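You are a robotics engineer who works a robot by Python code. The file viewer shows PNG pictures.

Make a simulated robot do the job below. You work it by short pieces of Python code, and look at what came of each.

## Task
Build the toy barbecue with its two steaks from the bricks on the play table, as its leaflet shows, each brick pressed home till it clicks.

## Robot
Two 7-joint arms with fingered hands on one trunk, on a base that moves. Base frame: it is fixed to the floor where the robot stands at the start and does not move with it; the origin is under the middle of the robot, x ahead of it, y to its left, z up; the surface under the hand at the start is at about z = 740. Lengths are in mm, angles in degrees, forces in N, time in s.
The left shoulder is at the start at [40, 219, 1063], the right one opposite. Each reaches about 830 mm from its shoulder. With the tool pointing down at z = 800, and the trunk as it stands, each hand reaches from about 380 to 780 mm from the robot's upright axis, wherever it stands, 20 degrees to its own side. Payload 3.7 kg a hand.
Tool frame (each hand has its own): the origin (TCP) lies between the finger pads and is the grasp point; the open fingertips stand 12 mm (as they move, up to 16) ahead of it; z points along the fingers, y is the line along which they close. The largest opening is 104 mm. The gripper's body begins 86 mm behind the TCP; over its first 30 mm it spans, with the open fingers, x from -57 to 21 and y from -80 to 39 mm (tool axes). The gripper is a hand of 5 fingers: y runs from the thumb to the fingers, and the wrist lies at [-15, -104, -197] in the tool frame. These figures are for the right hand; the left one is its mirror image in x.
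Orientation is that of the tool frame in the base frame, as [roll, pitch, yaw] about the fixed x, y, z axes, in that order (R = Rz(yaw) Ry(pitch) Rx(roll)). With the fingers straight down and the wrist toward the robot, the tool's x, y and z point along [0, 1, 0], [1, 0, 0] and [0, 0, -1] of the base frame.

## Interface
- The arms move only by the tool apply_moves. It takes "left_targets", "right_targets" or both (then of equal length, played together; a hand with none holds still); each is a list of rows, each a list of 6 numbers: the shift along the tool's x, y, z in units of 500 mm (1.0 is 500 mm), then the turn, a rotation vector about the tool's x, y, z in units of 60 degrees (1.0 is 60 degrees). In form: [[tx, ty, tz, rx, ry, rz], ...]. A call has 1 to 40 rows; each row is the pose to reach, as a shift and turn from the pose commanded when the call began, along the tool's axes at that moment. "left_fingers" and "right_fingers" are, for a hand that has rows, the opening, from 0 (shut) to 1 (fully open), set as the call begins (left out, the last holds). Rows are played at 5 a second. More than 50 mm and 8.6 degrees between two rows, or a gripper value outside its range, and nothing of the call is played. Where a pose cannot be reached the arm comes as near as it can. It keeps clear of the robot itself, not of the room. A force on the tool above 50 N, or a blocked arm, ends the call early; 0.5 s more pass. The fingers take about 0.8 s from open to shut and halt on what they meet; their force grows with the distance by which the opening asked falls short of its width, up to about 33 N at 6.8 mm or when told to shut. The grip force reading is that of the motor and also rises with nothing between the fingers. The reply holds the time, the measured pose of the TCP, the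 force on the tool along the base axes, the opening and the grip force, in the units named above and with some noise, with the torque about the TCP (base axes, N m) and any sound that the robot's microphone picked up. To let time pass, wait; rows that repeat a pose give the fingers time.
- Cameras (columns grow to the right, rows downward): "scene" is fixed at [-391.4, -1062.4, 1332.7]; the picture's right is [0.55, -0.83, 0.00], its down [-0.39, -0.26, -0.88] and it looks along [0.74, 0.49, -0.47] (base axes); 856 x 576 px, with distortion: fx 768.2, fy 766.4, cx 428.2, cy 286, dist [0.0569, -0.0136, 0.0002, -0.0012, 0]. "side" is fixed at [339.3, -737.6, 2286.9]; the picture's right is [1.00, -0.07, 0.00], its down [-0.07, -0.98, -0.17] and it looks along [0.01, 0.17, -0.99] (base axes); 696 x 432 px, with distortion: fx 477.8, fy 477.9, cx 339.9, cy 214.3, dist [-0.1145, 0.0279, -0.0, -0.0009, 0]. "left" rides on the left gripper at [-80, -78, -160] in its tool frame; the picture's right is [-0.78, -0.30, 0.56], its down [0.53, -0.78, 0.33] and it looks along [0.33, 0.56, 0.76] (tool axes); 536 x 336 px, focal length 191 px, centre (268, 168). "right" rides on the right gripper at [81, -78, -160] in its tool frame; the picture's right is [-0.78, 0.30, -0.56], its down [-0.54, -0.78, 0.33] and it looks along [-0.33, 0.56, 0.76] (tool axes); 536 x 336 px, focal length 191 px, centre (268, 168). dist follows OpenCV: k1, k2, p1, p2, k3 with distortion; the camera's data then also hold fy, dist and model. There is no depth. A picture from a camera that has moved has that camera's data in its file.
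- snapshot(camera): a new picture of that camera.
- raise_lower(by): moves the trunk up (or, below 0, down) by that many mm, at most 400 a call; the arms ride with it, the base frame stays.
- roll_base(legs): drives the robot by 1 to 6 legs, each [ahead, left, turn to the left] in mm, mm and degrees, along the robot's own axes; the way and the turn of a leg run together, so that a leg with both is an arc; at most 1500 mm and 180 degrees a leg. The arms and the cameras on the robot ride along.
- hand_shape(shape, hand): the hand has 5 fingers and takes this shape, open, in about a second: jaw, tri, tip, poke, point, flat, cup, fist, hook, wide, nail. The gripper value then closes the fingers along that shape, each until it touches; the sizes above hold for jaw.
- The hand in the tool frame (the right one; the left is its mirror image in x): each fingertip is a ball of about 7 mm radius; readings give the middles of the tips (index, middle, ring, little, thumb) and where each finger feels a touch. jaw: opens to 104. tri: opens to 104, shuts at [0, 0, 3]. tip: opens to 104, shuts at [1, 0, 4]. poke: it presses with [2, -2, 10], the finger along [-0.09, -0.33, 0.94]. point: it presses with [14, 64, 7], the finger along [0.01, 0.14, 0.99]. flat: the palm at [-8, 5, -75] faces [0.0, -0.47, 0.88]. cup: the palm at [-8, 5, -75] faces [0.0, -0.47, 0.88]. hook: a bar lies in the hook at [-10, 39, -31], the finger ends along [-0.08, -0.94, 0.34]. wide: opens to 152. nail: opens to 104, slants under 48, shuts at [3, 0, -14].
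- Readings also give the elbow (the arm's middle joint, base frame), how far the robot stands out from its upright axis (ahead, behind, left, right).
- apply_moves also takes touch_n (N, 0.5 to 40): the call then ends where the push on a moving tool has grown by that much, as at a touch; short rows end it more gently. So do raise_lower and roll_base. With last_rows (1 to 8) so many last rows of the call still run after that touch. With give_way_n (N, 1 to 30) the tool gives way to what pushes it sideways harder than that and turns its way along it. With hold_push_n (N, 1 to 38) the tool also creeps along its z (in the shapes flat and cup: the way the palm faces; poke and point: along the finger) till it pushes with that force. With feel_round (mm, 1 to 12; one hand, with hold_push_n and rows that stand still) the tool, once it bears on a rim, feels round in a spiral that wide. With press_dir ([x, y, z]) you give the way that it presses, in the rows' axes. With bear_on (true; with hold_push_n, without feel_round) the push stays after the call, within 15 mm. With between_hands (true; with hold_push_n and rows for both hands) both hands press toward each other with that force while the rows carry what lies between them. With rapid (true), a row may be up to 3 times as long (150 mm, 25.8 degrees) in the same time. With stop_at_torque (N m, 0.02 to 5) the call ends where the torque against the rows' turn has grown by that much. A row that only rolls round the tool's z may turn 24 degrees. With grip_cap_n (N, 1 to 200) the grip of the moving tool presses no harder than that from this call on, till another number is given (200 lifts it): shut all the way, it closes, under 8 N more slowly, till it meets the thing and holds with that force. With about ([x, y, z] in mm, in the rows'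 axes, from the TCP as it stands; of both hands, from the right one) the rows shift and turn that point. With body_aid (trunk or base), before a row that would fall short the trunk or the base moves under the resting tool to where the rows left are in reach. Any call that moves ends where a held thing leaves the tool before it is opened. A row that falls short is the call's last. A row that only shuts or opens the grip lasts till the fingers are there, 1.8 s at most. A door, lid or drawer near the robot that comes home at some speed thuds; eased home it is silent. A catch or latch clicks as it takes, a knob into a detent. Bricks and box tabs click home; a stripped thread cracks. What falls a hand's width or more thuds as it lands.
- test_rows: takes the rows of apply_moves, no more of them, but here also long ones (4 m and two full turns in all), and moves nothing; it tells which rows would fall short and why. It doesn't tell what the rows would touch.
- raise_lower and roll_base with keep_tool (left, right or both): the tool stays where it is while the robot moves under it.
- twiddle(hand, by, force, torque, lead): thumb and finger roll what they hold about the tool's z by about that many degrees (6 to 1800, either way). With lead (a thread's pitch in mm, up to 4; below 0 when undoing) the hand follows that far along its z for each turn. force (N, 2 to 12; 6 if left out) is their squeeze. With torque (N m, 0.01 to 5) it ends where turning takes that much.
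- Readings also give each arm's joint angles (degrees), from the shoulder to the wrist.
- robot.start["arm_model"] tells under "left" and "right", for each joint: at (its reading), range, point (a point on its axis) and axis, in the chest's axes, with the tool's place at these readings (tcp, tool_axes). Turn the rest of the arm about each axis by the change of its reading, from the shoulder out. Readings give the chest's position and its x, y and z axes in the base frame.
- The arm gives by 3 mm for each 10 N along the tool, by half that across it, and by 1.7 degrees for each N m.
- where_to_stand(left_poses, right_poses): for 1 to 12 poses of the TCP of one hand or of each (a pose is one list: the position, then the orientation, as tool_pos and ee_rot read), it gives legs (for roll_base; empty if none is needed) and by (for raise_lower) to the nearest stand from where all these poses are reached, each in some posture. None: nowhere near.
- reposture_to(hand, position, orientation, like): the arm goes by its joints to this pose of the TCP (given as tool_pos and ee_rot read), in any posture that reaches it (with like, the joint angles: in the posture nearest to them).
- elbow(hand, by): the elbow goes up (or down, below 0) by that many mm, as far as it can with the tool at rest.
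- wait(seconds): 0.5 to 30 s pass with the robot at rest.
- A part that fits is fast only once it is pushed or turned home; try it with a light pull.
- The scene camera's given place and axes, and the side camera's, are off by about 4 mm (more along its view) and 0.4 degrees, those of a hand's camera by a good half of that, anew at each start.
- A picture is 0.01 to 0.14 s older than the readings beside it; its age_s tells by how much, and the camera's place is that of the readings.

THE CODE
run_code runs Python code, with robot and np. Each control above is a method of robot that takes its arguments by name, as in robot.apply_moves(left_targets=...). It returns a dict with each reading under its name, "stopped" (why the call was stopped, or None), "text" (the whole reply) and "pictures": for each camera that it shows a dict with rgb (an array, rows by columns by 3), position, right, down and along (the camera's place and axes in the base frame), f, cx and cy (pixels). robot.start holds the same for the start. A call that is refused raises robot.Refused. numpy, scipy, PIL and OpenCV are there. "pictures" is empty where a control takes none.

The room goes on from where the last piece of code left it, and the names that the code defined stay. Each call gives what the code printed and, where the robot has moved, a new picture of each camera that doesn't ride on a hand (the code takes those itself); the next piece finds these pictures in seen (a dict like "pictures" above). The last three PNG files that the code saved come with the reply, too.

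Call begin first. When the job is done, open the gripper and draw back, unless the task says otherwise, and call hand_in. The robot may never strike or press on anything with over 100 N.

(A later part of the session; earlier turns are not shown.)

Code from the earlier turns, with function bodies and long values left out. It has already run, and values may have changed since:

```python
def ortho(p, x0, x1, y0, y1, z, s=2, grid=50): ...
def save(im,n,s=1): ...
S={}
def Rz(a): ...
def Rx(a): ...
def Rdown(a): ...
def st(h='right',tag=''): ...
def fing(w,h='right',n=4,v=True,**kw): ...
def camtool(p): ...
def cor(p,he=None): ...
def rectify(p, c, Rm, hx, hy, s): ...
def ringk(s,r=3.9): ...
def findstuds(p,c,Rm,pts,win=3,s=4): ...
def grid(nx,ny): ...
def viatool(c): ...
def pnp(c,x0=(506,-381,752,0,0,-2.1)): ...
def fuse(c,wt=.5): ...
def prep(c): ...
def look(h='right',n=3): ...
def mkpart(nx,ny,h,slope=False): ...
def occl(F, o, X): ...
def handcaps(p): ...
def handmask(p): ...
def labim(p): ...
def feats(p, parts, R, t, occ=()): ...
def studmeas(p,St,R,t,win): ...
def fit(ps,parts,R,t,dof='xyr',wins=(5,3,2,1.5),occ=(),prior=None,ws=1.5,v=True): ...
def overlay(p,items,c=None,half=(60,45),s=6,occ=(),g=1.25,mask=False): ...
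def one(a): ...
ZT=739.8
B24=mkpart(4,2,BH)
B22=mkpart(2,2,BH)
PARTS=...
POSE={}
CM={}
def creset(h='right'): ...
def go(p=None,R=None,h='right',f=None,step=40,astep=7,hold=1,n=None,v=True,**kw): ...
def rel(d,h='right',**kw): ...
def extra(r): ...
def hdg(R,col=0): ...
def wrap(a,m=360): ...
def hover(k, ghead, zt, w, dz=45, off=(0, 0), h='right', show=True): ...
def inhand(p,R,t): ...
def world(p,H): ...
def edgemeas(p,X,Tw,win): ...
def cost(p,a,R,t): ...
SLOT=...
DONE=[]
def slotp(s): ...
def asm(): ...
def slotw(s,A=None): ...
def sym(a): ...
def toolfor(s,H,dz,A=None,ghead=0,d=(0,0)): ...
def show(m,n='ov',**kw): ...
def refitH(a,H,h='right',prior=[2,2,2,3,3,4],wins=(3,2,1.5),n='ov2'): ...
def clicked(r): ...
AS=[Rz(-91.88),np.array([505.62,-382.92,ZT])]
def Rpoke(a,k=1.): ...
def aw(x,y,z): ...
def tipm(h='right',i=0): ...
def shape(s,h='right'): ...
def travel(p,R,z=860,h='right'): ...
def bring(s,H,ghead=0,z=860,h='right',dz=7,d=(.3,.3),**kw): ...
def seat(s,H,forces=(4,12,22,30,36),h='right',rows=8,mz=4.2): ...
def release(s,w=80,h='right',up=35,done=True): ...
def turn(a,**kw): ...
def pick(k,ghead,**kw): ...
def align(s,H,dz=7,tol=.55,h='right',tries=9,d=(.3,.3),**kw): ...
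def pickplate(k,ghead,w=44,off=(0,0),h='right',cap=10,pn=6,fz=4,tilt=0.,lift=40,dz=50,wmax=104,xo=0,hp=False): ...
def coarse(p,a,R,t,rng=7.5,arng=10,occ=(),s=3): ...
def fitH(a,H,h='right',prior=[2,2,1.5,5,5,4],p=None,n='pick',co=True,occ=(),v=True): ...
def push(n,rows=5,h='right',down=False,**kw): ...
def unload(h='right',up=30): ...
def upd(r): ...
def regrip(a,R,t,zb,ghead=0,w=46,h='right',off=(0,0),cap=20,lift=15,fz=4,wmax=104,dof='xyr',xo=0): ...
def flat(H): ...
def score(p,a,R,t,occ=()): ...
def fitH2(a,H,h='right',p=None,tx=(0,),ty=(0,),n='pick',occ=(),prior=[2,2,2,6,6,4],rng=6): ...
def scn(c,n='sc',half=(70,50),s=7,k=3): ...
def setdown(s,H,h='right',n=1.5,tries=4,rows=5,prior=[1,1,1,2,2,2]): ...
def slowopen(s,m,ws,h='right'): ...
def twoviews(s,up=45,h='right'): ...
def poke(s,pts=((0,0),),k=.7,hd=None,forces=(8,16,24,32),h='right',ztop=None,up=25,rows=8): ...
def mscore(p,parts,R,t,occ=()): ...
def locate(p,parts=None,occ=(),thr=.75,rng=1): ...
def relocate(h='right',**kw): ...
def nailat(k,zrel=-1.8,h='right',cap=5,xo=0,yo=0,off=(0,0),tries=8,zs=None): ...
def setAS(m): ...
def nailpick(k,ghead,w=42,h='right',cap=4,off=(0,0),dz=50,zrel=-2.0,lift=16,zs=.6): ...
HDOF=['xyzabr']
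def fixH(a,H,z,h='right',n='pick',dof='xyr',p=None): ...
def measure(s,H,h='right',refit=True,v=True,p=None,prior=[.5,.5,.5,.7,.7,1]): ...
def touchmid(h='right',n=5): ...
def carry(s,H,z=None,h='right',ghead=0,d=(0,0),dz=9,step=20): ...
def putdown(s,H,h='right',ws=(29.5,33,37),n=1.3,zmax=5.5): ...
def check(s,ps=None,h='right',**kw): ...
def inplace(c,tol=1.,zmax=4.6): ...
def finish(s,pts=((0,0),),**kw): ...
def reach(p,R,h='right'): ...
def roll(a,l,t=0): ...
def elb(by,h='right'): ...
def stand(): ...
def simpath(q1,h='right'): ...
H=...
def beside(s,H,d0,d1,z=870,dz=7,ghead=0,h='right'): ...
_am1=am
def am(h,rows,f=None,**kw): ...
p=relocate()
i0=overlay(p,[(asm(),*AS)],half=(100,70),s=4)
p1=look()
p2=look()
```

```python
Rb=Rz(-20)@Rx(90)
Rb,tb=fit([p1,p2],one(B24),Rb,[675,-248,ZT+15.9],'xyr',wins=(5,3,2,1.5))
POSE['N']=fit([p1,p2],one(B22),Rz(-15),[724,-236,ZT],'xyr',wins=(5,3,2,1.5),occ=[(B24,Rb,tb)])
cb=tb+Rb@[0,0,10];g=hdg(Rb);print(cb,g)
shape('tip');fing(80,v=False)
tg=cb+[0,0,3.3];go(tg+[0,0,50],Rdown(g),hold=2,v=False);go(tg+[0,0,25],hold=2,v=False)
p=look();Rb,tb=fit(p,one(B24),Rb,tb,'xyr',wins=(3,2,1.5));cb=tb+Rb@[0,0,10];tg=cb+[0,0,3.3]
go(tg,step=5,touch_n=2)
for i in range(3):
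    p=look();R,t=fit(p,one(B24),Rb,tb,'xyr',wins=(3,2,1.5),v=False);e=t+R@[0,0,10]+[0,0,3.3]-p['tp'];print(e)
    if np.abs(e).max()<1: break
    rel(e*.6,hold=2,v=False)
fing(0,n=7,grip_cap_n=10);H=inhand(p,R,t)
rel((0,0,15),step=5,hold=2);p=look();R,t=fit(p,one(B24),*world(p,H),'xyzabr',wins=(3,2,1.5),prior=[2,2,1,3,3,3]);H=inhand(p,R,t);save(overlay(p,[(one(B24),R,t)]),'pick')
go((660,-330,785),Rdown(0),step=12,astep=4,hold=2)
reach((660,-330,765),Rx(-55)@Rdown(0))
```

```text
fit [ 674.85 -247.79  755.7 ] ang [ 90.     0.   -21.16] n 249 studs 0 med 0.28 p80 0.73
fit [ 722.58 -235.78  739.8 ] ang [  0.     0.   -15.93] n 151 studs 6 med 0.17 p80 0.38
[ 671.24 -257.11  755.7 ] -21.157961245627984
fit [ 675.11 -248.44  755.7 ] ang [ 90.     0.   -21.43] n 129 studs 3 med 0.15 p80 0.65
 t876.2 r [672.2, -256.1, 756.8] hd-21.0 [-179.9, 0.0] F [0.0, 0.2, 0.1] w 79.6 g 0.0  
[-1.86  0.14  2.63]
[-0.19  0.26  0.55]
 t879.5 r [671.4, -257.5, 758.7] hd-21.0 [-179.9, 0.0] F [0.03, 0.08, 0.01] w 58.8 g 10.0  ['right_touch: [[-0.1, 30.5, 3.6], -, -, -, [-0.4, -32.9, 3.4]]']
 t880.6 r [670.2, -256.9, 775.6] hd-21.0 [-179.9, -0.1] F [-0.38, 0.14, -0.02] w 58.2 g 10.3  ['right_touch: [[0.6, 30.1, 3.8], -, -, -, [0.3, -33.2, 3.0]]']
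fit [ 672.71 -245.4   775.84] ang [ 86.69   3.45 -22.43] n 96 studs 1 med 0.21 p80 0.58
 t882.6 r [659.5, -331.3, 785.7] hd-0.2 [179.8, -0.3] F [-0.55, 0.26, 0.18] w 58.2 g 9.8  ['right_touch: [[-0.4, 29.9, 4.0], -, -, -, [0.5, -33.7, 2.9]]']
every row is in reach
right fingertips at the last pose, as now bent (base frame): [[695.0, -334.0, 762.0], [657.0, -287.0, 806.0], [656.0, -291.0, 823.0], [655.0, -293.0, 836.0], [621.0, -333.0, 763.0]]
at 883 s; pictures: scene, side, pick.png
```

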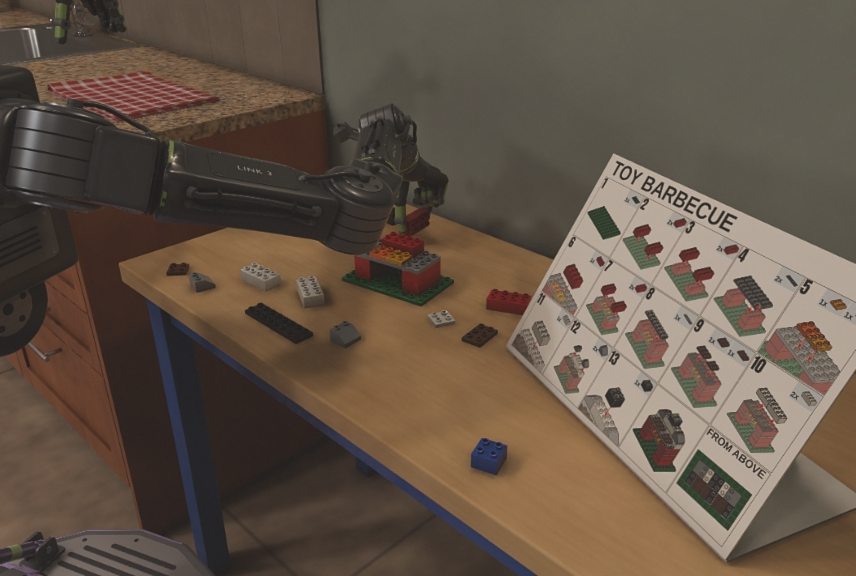

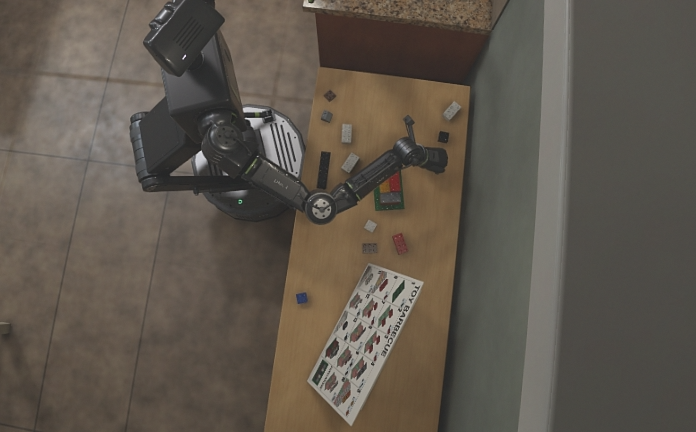

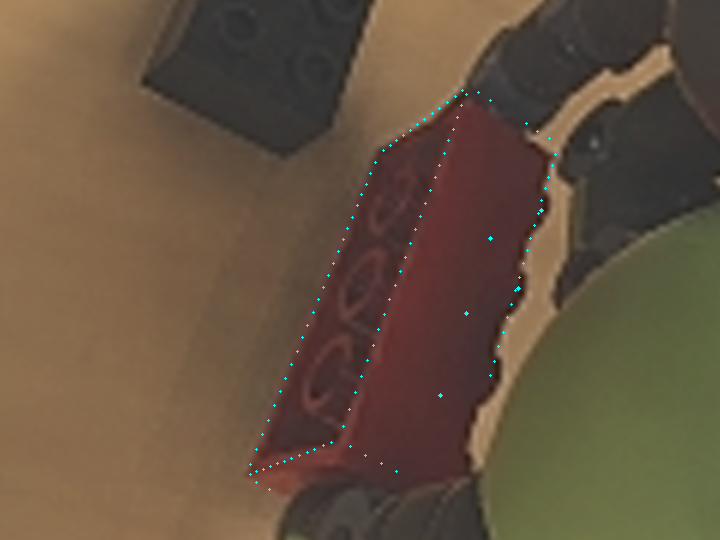

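```python
r=go((660,-325,790),Rx(-52)@Rdown(0),astep=5,hold=2,touch_n=5);print(S['right_elbow'],S['right_joint angles'])
p=look();R,t=fit(p,one(B24),*world(p,H),'xyzabr',wins=(4,3,2,1.5),prior=[2,2,2,6,3,3]);print('stud dir',R[:,2],'lowest',(B24['V']@R.T+t)[:,2].min())
r=rel((0,0,-33),step=3,hold=0,touch_n=1.5);print(S['last'].get('right_touch'))
p=look();R,t=fit(p,one(B24),*world(p,inhand(p,R,t+[0,0,p['tp'][2]-790])),'xyzabr',wins=(4,3,2,1.5),prior=[2,2,2,6,3,3]);print('stud dir',R[:,2],'lowest',(B24['V']@R.T+t)[:,2].min())
save(overlay(p,[(one(B24),R,t)]),'pick')
```

```text
t886.0 r [660.6, -324.6, 788.7] hd-0.1 [-179.9, 52.0] F [-0.01, 0.12, -0.06] w 58.2 g 10.3  ['right_touch: [[0.0, 29.5, 4.5], -, -, -, [0.2, -32.2, 2.1]]']
[344.2, -377.6, 970.9] [70.0, 24.7, -81.2, 61.7, 13.5, -88.8, 34.1]
fit [ 658.47 -315.66  779.64] ang [35.21  0.94 -4.2 ] n 100 studs 2 med 0.11 p80 0.88
stud dir [-0.03 -0.58  0.82] lowest 769.9534195156408
 t888.8 r [659.6, -325.5, 760.1] hd-0.1 [-179.9, 52.0] F [-0.4, 0.5, -0.8] w 58.2 g 10.2 STOP:stopped in row 11 (right hand): the force on the tool changed by as much as was asked; the commanded pose now lies on the row's line, as far along as the tool got ['right_touch: [[0.3, 30.0, 3.6], -, -, -, [0.3, -33.0, 2.5]]']
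[[0.3, 30.0, 3.6], None, None, None, [0.3, -33.0, 2.5]]
fit [ 657.71 -320.68  750.83] ang [37.1   0.02 -0.07] n 85 studs 1 med 0.09 p80 0.33
stud dir [-0.  -0.6  0.8] lowest 741.2237978572682
at 889 s; pictures: scene, side, pick.png
```

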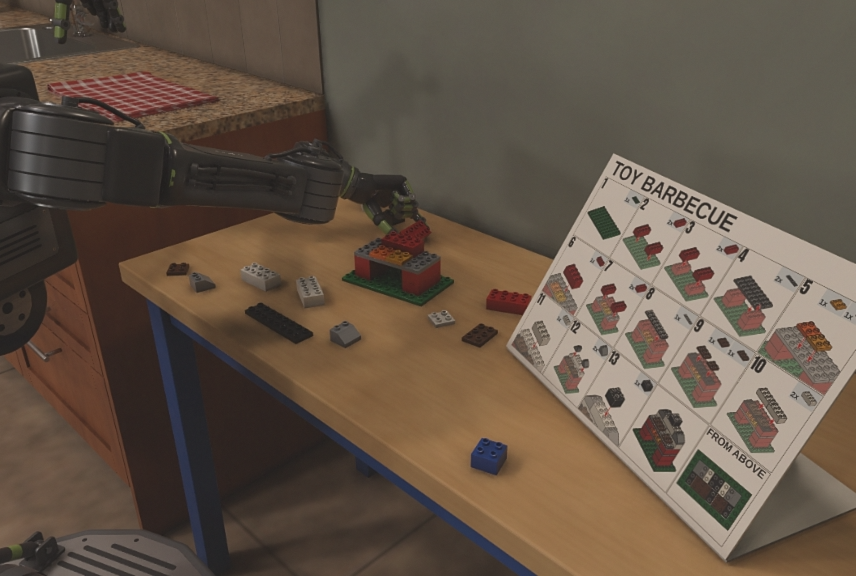

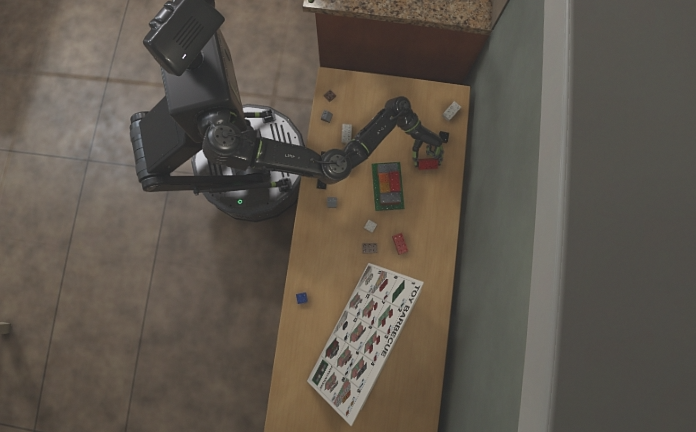

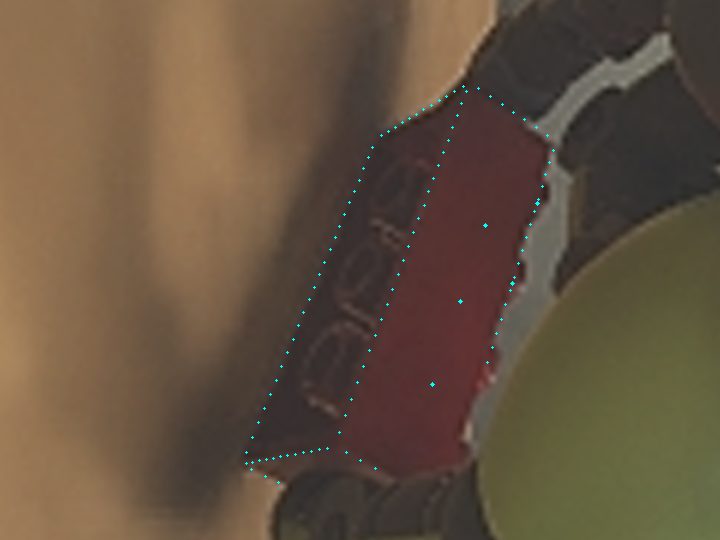

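```python
for w in(62,66,70,76,82): fing(w,n=2,v=False)
creset();rel((0,10,45),step=8,v=False);go((655,-335,850),Rdown(0),astep=5,hold=2,v=False)
shape('tri');fing(80,v=False)
p=look();R,t=coarse(p,B24,Rz(0),np.array([658,-317,ZT]),rng=7.5);POSE['B']=fit(p,one(B24),R,t,'xyr',wins=(4,3,2,1.5));print(score(p,B24,*POSE['B']))
save(overlay(p,[(one(B24),*POSE['B'])],half=(70,50),s=5),'pick');print(S['right_elbow'],S['right_joint angles'])
```

```text
fit [ 657.06 -316.09  739.8 ] ang [ 0.    0.   -0.29] n 132 studs 8 med 0.23 p80 0.50
1.4947969541049815
[296.6, -492.3, 986.1] [64.7, 46.1, -51.8, 77.1, 48.0, -72.5, 33.4]
at 900 s; pictures: scene, side, pick.png
```

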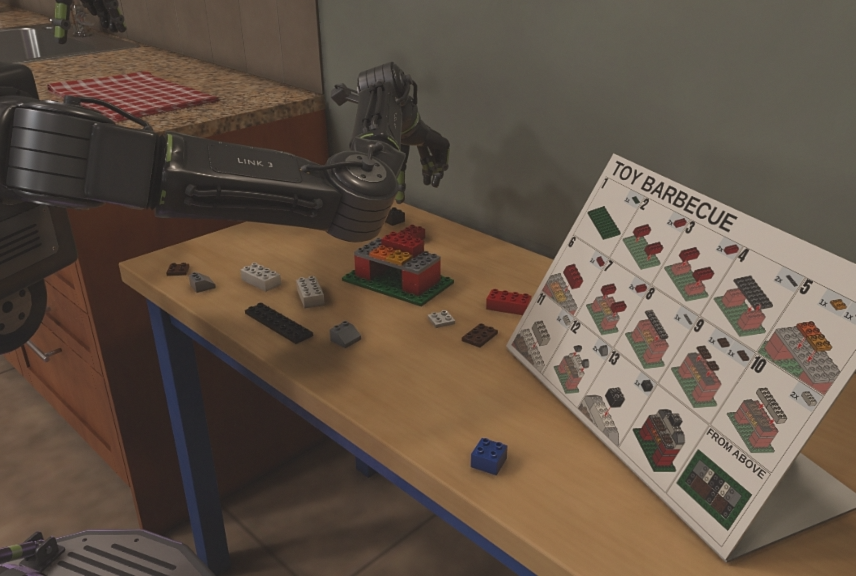

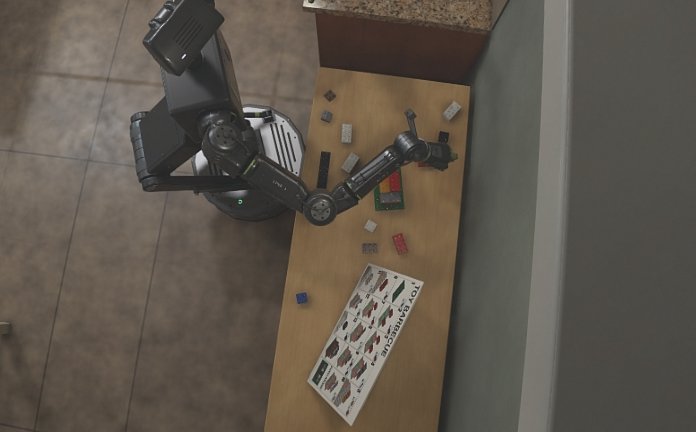

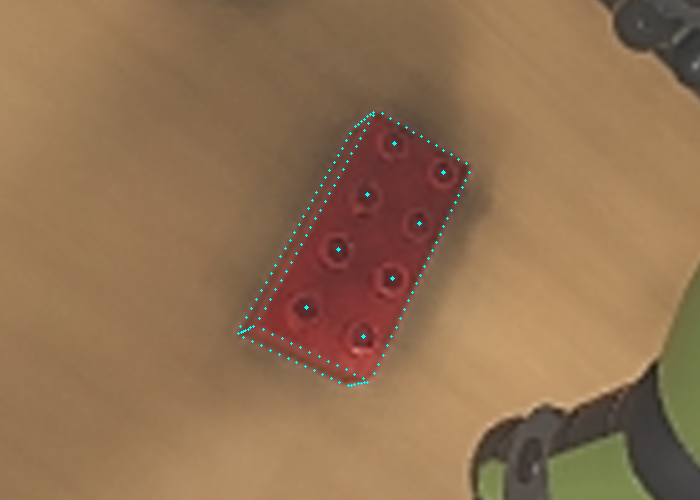

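```python
import inspect
print(st())
print(DONE, AS)
print(POSE)
print({k:v for k,v in SLOT.items()})
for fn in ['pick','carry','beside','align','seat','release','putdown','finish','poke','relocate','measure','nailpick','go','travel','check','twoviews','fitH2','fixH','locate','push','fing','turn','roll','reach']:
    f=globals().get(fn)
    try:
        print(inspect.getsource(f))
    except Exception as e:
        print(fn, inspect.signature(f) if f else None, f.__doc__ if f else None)
```

```text
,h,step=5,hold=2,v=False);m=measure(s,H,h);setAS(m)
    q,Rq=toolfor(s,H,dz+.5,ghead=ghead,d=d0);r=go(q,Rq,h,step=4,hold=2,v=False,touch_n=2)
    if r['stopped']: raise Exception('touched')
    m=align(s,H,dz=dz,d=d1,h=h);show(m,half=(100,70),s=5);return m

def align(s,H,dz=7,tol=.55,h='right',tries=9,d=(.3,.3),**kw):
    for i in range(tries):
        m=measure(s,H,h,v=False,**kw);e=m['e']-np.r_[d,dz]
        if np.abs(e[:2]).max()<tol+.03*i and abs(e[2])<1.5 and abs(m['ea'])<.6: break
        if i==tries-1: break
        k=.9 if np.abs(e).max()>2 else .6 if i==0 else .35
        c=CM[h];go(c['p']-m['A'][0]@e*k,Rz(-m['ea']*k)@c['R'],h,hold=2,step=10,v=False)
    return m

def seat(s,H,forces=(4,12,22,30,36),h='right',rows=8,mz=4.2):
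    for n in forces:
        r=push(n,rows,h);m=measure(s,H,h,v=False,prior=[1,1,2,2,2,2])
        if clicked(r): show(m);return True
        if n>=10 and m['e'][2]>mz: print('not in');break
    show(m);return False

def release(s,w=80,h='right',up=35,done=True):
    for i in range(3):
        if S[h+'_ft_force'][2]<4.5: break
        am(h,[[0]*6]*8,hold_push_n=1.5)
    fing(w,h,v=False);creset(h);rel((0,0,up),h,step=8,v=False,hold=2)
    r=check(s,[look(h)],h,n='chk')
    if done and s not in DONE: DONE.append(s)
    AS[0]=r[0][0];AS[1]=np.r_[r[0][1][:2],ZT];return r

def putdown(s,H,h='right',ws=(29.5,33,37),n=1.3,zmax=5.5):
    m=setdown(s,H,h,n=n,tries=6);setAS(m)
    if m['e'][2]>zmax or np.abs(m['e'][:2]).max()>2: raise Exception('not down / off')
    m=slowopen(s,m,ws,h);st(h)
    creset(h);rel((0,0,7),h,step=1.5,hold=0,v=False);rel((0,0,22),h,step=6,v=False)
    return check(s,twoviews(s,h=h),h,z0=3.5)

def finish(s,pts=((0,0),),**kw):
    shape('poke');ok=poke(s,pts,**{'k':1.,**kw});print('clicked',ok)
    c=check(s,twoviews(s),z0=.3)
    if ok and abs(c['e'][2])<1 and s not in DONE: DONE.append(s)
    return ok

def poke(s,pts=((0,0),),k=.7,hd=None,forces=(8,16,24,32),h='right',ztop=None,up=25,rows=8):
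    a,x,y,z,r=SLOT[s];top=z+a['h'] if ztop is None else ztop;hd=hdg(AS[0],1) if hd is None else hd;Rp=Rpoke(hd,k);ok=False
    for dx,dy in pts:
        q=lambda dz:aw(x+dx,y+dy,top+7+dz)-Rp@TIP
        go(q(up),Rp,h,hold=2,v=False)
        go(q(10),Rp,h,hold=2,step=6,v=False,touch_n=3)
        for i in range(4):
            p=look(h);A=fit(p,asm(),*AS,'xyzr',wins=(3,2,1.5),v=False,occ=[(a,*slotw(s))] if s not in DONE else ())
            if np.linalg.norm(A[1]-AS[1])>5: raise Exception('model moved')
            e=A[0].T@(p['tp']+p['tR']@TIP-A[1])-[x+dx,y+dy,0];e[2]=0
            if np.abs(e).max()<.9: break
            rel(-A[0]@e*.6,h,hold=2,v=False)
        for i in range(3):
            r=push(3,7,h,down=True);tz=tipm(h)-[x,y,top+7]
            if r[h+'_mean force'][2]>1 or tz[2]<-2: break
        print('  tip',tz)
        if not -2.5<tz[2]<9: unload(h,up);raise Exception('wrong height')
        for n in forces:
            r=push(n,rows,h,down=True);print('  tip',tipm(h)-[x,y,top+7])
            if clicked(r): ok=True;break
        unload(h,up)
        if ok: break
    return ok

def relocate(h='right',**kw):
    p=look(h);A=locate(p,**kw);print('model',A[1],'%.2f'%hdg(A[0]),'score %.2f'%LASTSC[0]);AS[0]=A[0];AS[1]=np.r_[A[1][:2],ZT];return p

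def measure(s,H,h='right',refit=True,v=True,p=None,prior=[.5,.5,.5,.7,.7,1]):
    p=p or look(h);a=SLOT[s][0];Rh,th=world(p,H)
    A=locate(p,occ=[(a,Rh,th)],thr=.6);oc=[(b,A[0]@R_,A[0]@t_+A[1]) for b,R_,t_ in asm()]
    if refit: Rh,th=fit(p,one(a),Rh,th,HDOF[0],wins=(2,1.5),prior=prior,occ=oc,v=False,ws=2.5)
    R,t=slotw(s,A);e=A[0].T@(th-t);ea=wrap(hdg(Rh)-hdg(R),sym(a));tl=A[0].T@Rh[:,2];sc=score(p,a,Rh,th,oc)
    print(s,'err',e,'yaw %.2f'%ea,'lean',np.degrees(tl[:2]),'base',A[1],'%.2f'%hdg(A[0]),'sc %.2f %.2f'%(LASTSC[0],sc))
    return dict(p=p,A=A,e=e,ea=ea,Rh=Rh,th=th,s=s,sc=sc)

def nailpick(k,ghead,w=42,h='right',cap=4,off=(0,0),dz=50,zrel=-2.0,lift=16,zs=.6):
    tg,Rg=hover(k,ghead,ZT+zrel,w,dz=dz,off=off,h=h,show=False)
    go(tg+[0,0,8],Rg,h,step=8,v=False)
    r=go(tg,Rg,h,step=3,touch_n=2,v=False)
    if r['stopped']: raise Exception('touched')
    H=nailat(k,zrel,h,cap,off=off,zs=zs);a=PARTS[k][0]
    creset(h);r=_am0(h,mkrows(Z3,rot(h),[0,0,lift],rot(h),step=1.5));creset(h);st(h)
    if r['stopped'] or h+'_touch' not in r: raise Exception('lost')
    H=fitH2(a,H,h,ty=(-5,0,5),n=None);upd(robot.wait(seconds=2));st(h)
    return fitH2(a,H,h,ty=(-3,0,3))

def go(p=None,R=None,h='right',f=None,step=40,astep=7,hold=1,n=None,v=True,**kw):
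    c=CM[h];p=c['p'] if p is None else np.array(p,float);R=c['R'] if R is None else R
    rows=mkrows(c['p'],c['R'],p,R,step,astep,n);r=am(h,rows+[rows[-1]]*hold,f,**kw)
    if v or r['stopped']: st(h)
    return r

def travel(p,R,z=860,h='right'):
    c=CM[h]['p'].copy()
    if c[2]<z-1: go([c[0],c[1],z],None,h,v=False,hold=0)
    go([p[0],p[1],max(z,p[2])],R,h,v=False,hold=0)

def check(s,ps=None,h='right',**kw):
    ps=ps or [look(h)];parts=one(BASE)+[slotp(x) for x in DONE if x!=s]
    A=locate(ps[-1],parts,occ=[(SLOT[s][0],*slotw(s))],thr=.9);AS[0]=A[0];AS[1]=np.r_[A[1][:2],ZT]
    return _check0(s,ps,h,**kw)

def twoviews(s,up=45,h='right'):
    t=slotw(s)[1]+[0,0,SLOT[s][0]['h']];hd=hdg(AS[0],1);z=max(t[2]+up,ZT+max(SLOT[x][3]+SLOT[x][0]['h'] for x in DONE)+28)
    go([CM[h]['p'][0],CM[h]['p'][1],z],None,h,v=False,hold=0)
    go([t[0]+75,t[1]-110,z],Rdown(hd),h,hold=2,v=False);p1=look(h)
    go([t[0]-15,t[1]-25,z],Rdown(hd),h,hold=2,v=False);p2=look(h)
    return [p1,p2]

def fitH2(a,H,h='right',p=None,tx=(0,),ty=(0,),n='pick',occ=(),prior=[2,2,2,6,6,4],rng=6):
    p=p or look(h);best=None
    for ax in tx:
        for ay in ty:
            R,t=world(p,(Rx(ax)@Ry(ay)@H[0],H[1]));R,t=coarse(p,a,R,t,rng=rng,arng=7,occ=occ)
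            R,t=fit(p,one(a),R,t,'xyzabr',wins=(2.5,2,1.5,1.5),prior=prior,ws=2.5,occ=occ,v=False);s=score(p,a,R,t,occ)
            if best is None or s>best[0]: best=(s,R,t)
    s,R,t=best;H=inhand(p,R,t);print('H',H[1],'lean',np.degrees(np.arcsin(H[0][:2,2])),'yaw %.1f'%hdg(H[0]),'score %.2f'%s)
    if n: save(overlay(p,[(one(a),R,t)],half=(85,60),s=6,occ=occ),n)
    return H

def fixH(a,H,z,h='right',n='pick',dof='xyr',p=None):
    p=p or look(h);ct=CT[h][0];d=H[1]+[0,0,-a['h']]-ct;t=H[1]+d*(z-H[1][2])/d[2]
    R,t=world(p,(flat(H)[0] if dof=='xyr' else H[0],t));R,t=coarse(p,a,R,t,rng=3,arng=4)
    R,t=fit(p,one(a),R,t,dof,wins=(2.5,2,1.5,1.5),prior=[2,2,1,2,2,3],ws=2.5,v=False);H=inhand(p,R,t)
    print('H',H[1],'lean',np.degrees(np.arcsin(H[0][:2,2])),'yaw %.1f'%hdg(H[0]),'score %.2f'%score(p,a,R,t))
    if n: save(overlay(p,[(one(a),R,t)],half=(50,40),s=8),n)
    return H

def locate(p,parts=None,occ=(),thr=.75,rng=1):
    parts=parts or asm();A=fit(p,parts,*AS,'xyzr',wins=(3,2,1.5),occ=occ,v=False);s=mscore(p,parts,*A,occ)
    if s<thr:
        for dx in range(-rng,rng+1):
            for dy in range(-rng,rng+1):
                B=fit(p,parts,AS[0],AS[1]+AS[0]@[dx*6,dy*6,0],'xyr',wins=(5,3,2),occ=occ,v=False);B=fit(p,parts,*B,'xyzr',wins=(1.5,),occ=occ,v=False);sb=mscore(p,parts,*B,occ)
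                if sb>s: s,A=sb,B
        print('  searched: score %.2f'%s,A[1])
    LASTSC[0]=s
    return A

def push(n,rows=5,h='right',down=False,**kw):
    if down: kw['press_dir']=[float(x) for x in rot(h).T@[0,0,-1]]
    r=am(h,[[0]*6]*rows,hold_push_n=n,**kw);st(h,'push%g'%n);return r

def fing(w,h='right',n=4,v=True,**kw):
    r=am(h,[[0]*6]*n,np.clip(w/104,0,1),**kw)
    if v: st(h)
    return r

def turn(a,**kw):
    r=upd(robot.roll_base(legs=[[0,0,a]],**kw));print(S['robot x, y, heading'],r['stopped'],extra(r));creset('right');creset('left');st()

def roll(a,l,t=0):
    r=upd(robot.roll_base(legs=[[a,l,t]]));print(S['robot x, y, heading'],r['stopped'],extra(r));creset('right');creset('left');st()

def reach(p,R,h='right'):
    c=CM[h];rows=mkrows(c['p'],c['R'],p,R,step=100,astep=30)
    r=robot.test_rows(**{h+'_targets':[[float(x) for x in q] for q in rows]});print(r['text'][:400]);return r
at 900 s; pictures: none, as the robot has not moved
```

```python
st()
print(DONE, AS)
print({k:(np.round(v[1],1),round(hdg(v[0]),1)) for k,v in POSE.items()})
print({k:v[1:] for k,v in PARTS.items()})
```

```text
t899.9 r [654.2, -336.9, 850.1] hd0.0 [179.8, 0.1] F [-0.03, 0.14, 0.04] w 80.9 g 0.1  
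['2a', '2b', '3a', '3b', '4f', '4b', '5o', '5y', '6'] [array([[-0.01,  1.  ,  0.  ],
       [-1.  , -0.01,  0.  ],
       [ 0.  ,  0.  ,  1.  ]]), array([ 518.75, -391.38,  739.8 ])]
{'A': (array([ 505.5, -215.9,  739.8]), np.float64(-21.3)), 'B': (array([ 657.1, -316.1,  739.8]), np.float64(-0.3)), 'C': (array([ 667.7, -409.3,  739.8]), np.float64(41.8)), 'D': (array([ 650.1, -567.7,  739.8]), np.float64(89.2)), 'E': (array([ 541. , -586.2,  739.8]), np.float64(-75.8)), 'F': (array([ 358.1, -507.3,  739.8]), np.float64(-29.7)), 'G': (array([ 313.3, -568.5,  739.8]), np.float64(-2.7)), 'H': (array([ 396.2, -202.4,  739.8]), np.float64(82.4)), 'I': (array([ 400.1, -305.5,  739.8]), np.float64(52.0)), 'J': (array([ 762. , -145.4,  739.8]), np.float64(43.7)), 'K': (array([ 631.8, -162.2,  739.8]), np.float64(-78.8)), 'L': (array([458.5, -77.4, 739.8]), np.float64(-9.2)), 'M': (array([ 309.7, -321. ,  739.8]), np.float64(78.9)), 'N': (array([ 722.6, -235.8,  739.8]), np.float64(-15.9)), 'P': (array([ 329.3, -433.6,  739.8]), np.float64(-96.8)), 'R': (array([ 441.4, -591.9,  739.8]), np.float64(-2.6)), 'W': (array([ 450.5, -520.5,  739.8]), np.float64(55.7)), 'S': (array([ 225.2, -659.4,  739.8]), np.float64(-20.2)), 'T': (array([ 192.6, -810.1,  739.8]), np.float64(13.2))}
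{'A': (510, -215, -20), 'B': (716, -320, 10), 'C': (669, -409, 42), 'D': (654, -569, 90), 'E': (544, -587, -76), 'F': (361, -508, -29), 'G': (316, -570, -2), 'H': (400, -200, 87), 'I': (403, -304, 56), 'J': (768, -142, 47), 'K': (634, -164, -80), 'L': (461, -80, -9), 'M': (311, -320, 80), 'N': (727, -246, -7), 'P': (334, -432, -92), 'R': (446, -594, 0), 'W': (453, -521, 50), 'S': (227, -660, -15), 'T': (192, -812, 10), 'U': (213, -737, 5)}
at 900 s; pictures: none, as the robot has not moved
```

```python
p=look();save(p['rgb'],'now')
```

```text
at 900 s; pictures: now.png
```

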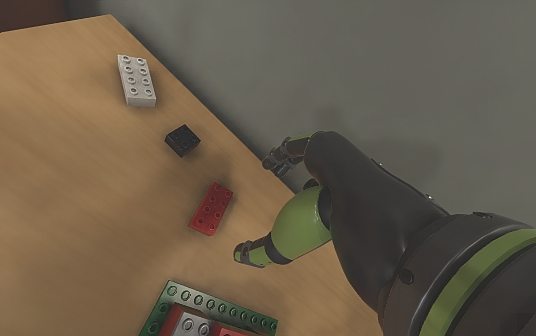

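```python
HDOF[0]='xyzabr'
reach([657,-316,756],Rdown(0))
H=pick('B',0,zb=11.5,w=86,cap=16,lift=30)
print(S['last'].get('right_touch'))
```

```text
every row is in reach
right fingertips at the last pose, as now bent (base frame): [[705.0, -307.0, 752.0], [705.0, -325.0, 752.0], [650.0, -341.0, 811.0], [649.0, -352.0, 818.0], [610.0, -316.0, 753.0]]
fit [ 658.11 -316.57  739.8 ] ang [ 0.    0.   -0.28] n 255 studs 16 med 0.13 p80 0.26
pick err [-0.31  0.03 -0.97]
 t906.0 r [658.4, -316.2, 754.3] hd-0.5 [179.8, 0.0] F [0.11, -0.01, 0.09] w 57.0 g 15.9  ['right_touch: [[8.3, 28.1, 3.9], [-9.6, 27.6, 4.7], -, -, [0.6, -35.2, 2.9]]']
H0 [-0.86  0.14 14.78]
 t907.4 r [658.6, -316.6, 784.8] hd-0.5 [179.8, 0.0] F [0.25, -0.15, -0.1] w 57.3 g 15.7  ['right_touch: [[8.2, 28.4, 3.8], [-9.4, 28.1, 3.5], -, -, [0.0, -34.9, 2.8]]']
fit [ 659.5  -317.54  769.36] ang [ 0.25  4.32 -1.36] n 72 studs 0 med 0.07 p80 0.14
H [-0.91  0.18 14.92] [-0.33  4.47] 90.9
[[8.2, 28.4, 3.8], [-9.4, 28.1, 3.5], None, None, [0.0, -34.9, 2.8]]
at 907 s; pictures: scene, side, pick.png
```

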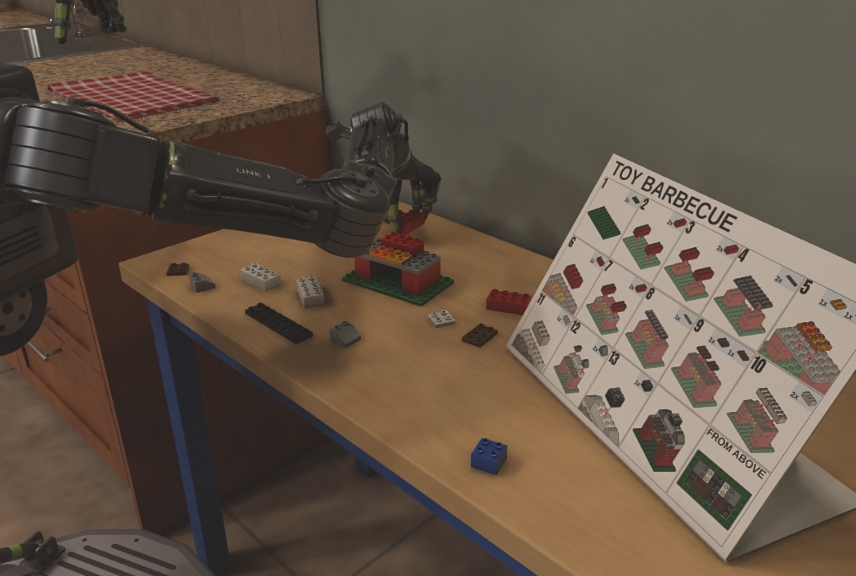

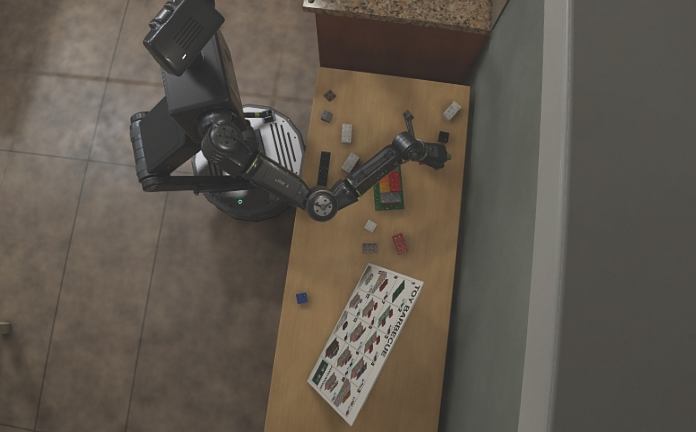

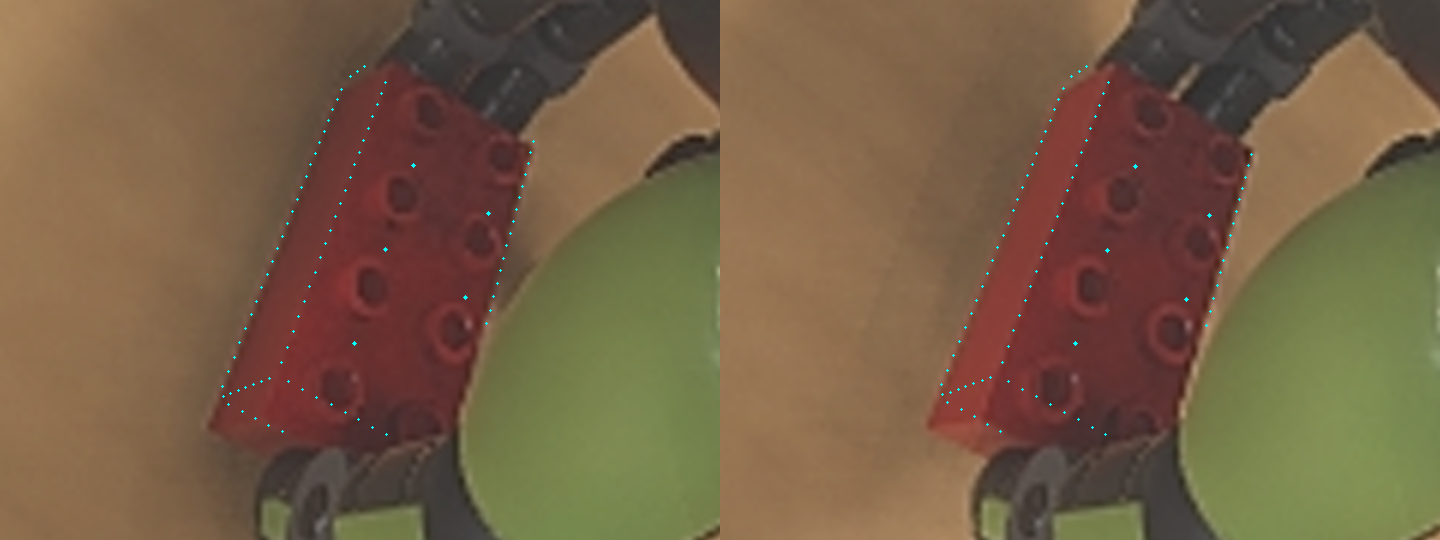

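```python
H=(flat(H)[0],np.array([-0.8,-3.4,14.8]))
H=fitH2(B24,H,ty=(0,),tx=(-2,0,2),prior=[2,2,1,3,3,3])
```

```text
H [-1.13 -3.56 15.25] lean [ 0.17 -0.42] yaw 88.7 score 1.16
at 907 s; pictures: pick.png
```

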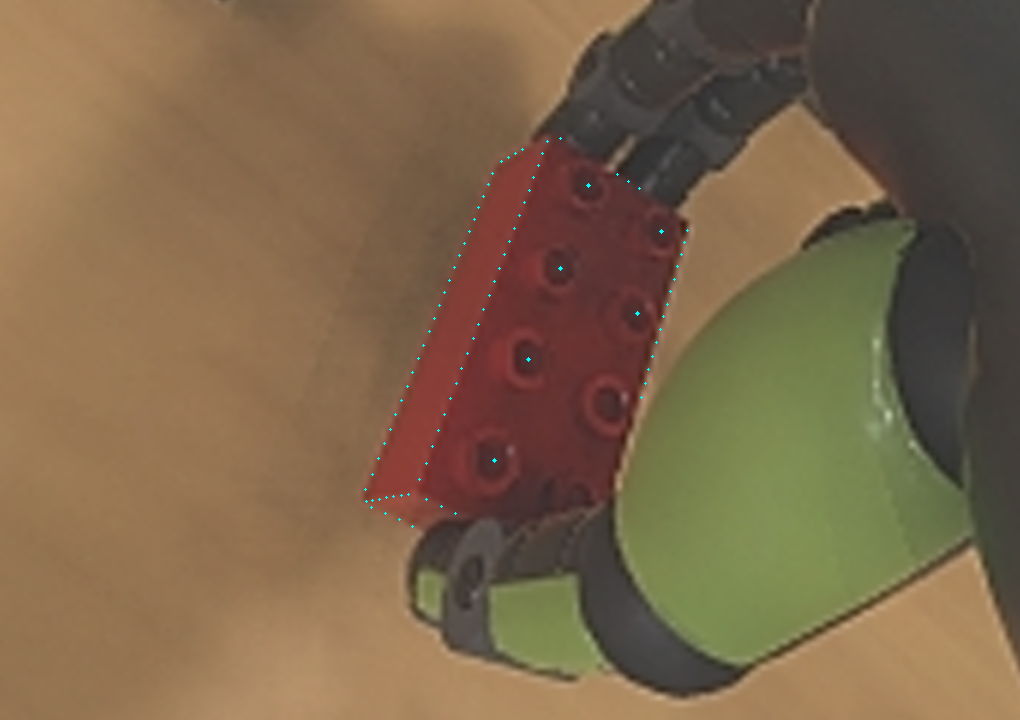

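```python
m=beside('7a',H,(-2.8,0),(-.3,.3))
st()
```

```text
7a err [-3.43  0.14 33.24] yaw 0.25 lean [-0.51  0.46] base [ 519.66 -390.79  739.32] -90.67 sc 1.07 1.37
7a err [-3.19  2.02 25.96] yaw 0.29 lean [-0.47  0.42] base [ 518.68 -391.4   739.64] -90.62 sc 1.09 1.25
7a err [-1.44  0.27  7.08] yaw -0.01 lean [-1.18  0.42] base [ 519.12 -390.84  739.74] -90.70 sc 1.18 1.36
7a err [-0.94  1.21  6.81] yaw -0.05 lean [-0.96  0.24] base [ 518.59 -391.47  740.84] -90.55 sc 1.19 1.17
7a err [-0.83  0.72  6.39] yaw -0.02 lean [-0.8   0.26] base [ 518.61 -391.51  740.76] -90.57 sc 1.20 1.39
 t915.9 r [523.3, -340.7, 814.7] hd-2.0 [-179.4, -0.3] F [-0.1, 0.06, -0.2] w 56.9 g 16.3  ['right_touch: [[7.6, 28.9, 3.8], [-9.1, 27.9, 3.3], -, -, [-0.4, -34.8, 2.9]]']
at 916 s; pictures: scene, side, ov.png
```

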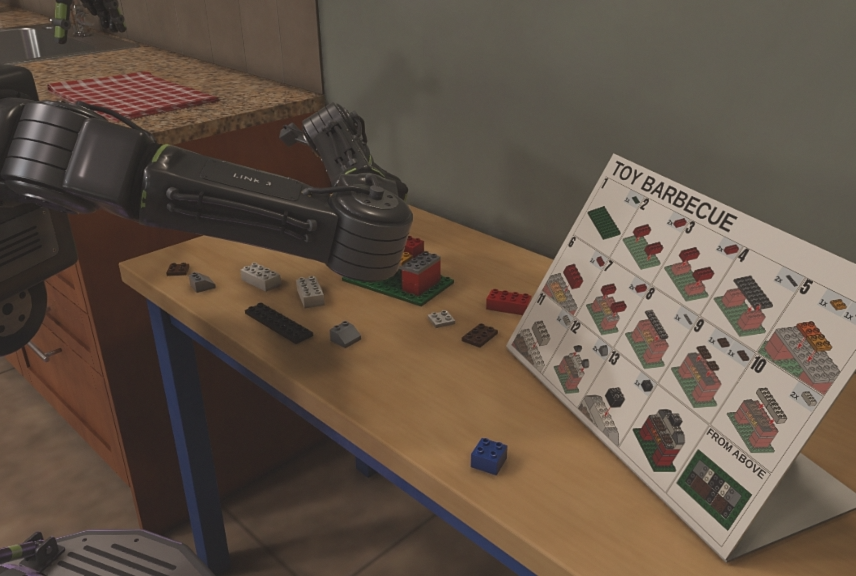

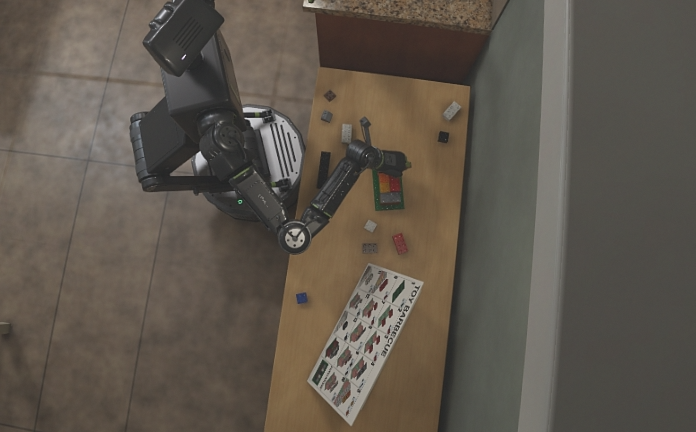

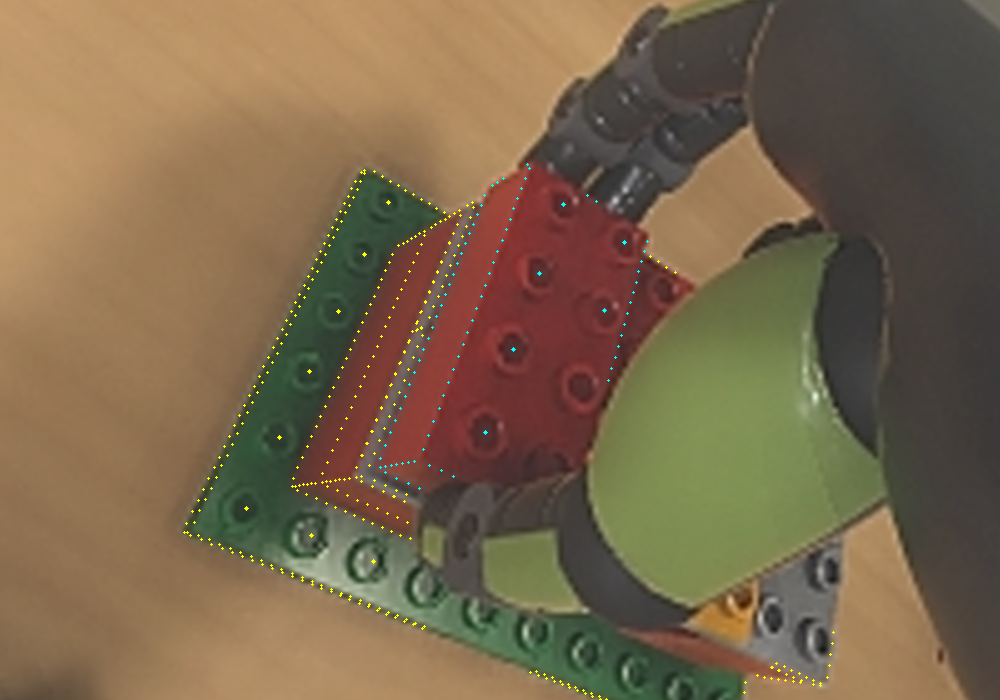

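```python
ok=seat('7a',H,forces=(3,10,18));print(ok)
```

```text
push3 t917.7 r [524.8, -341.9, 808.6] hd-2.2 [-179.5, -0.2] F [-0.17, -0.11, 1.27] w 56.7 g 16.2  ['right_touch: [[8.6, 27.2, 3.8], [-8.8, 27.4, 3.9], -, -, [-1.2, -36.1, 3.1]]']
7a err [1.02 0.88 1.77] yaw 0.54 lean [-0.87 -0.41] base [ 519.86 -390.79  739.14] -89.88 sc 1.19 1.41
push10 t919.5 r [522.9, -341.5, 807.2] hd-1.9 [-179.8, -0.2] F [-0.53, -0.89, 8.18] w 57.2 g 16.4  ['right_touch: [[8.3, 27.1, 3.5], [-9.0, 28.3, 3.4], -, -, [-1.1, -36.3, 3.1]]']
7a err [1.11 0.96 1.02] yaw 0.39 lean [-1.71 -0.79] base [ 518.85 -390.63  739.43] -89.79 sc 1.22 1.39
push18 t921.3 r [523.3, -340.5, 806.7] hd-1.7 [179.9, -0.2] F [-1.61, -1.09, 15.77] w 57.4 g 16.0  ['right_touch: [[7.6, 26.8, 4.6], [-8.9, 26.6, 3.1], -, -, [-1.5, -37.0, 2.5]]']
7a err [1.27 1.2  0.41] yaw 0.58 lean [-1.98 -1.46] base [ 518.93 -390.44  739.66] -89.82 sc 1.18 1.39
False
at 921 s; pictures: scene, side, ov.png
```

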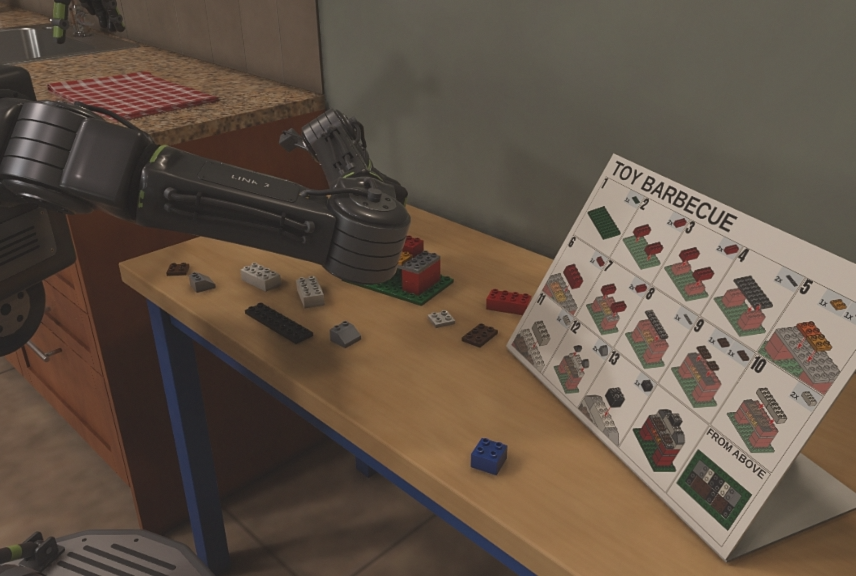

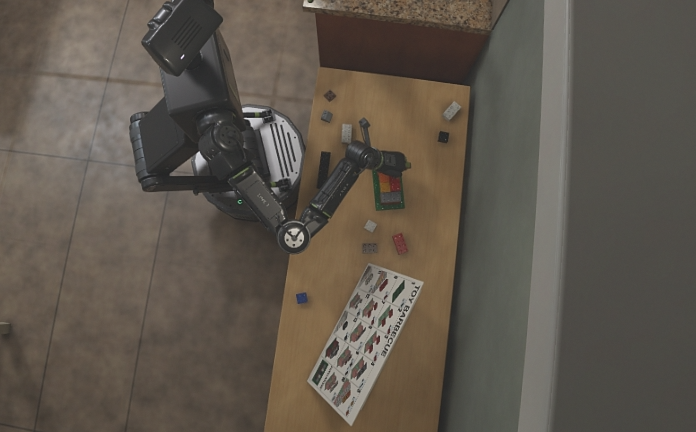

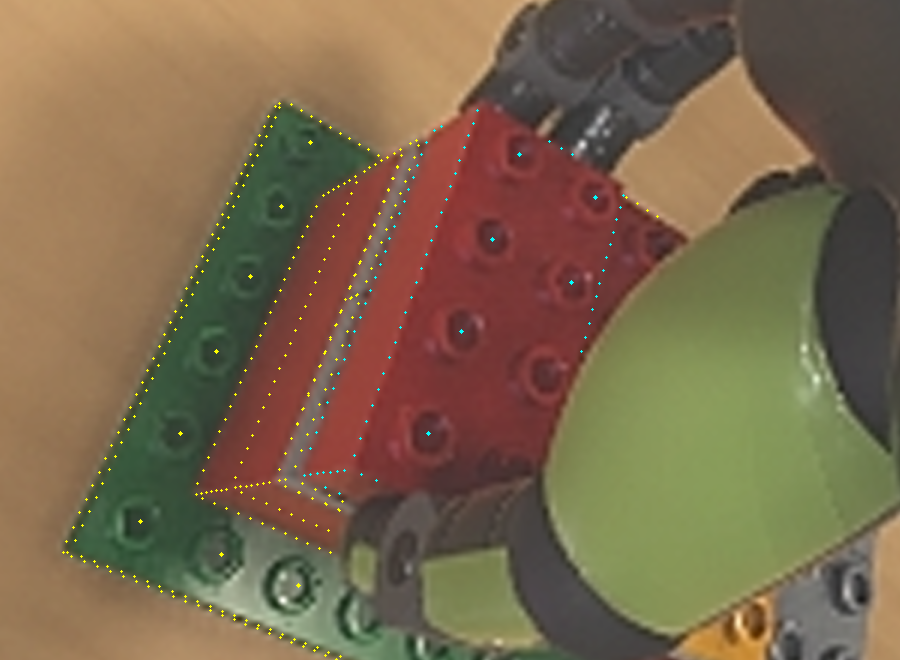

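```python
r=am('right',[[0]*6]*4,0,grip_cap_n=24,hold_push_n=16);st()
ok=seat('7a',H,forces=(24,30));print(ok)
```

```text
t922.3 r [523.3, -340.6, 806.6] hd-2.0 [-179.9, -0.2] F [-0.87, -1.48, 16.35] w 56.2 g 23.6  ['right_touch: [[7.7, 26.8, 4.0], [-8.9, 26.9, 3.6], -, -, [-0.3, -36.7, 3.8]]']
   >> 924.1 heard: click
push24 t924.1 r [524.1, -341.4, 803.4] hd-2.1 [179.8, -0.3] F [-0.84, -1.34, 20.78] w 55.7 g 24.0  ['right_touch: [[8.2, 26.6, 3.7], [-8.3, 27.3, 3.8], -, -, [-1.9, -36.9, 3.6]]', 'heard: click']
7a err [-4.15 -1.88  2.93] yaw -0.12 lean [6.59 0.66] base [ 519.2  -390.36  740.95] -89.92 sc 1.14 0.85
True
at 924 s; pictures: scene, side, ov.png
```

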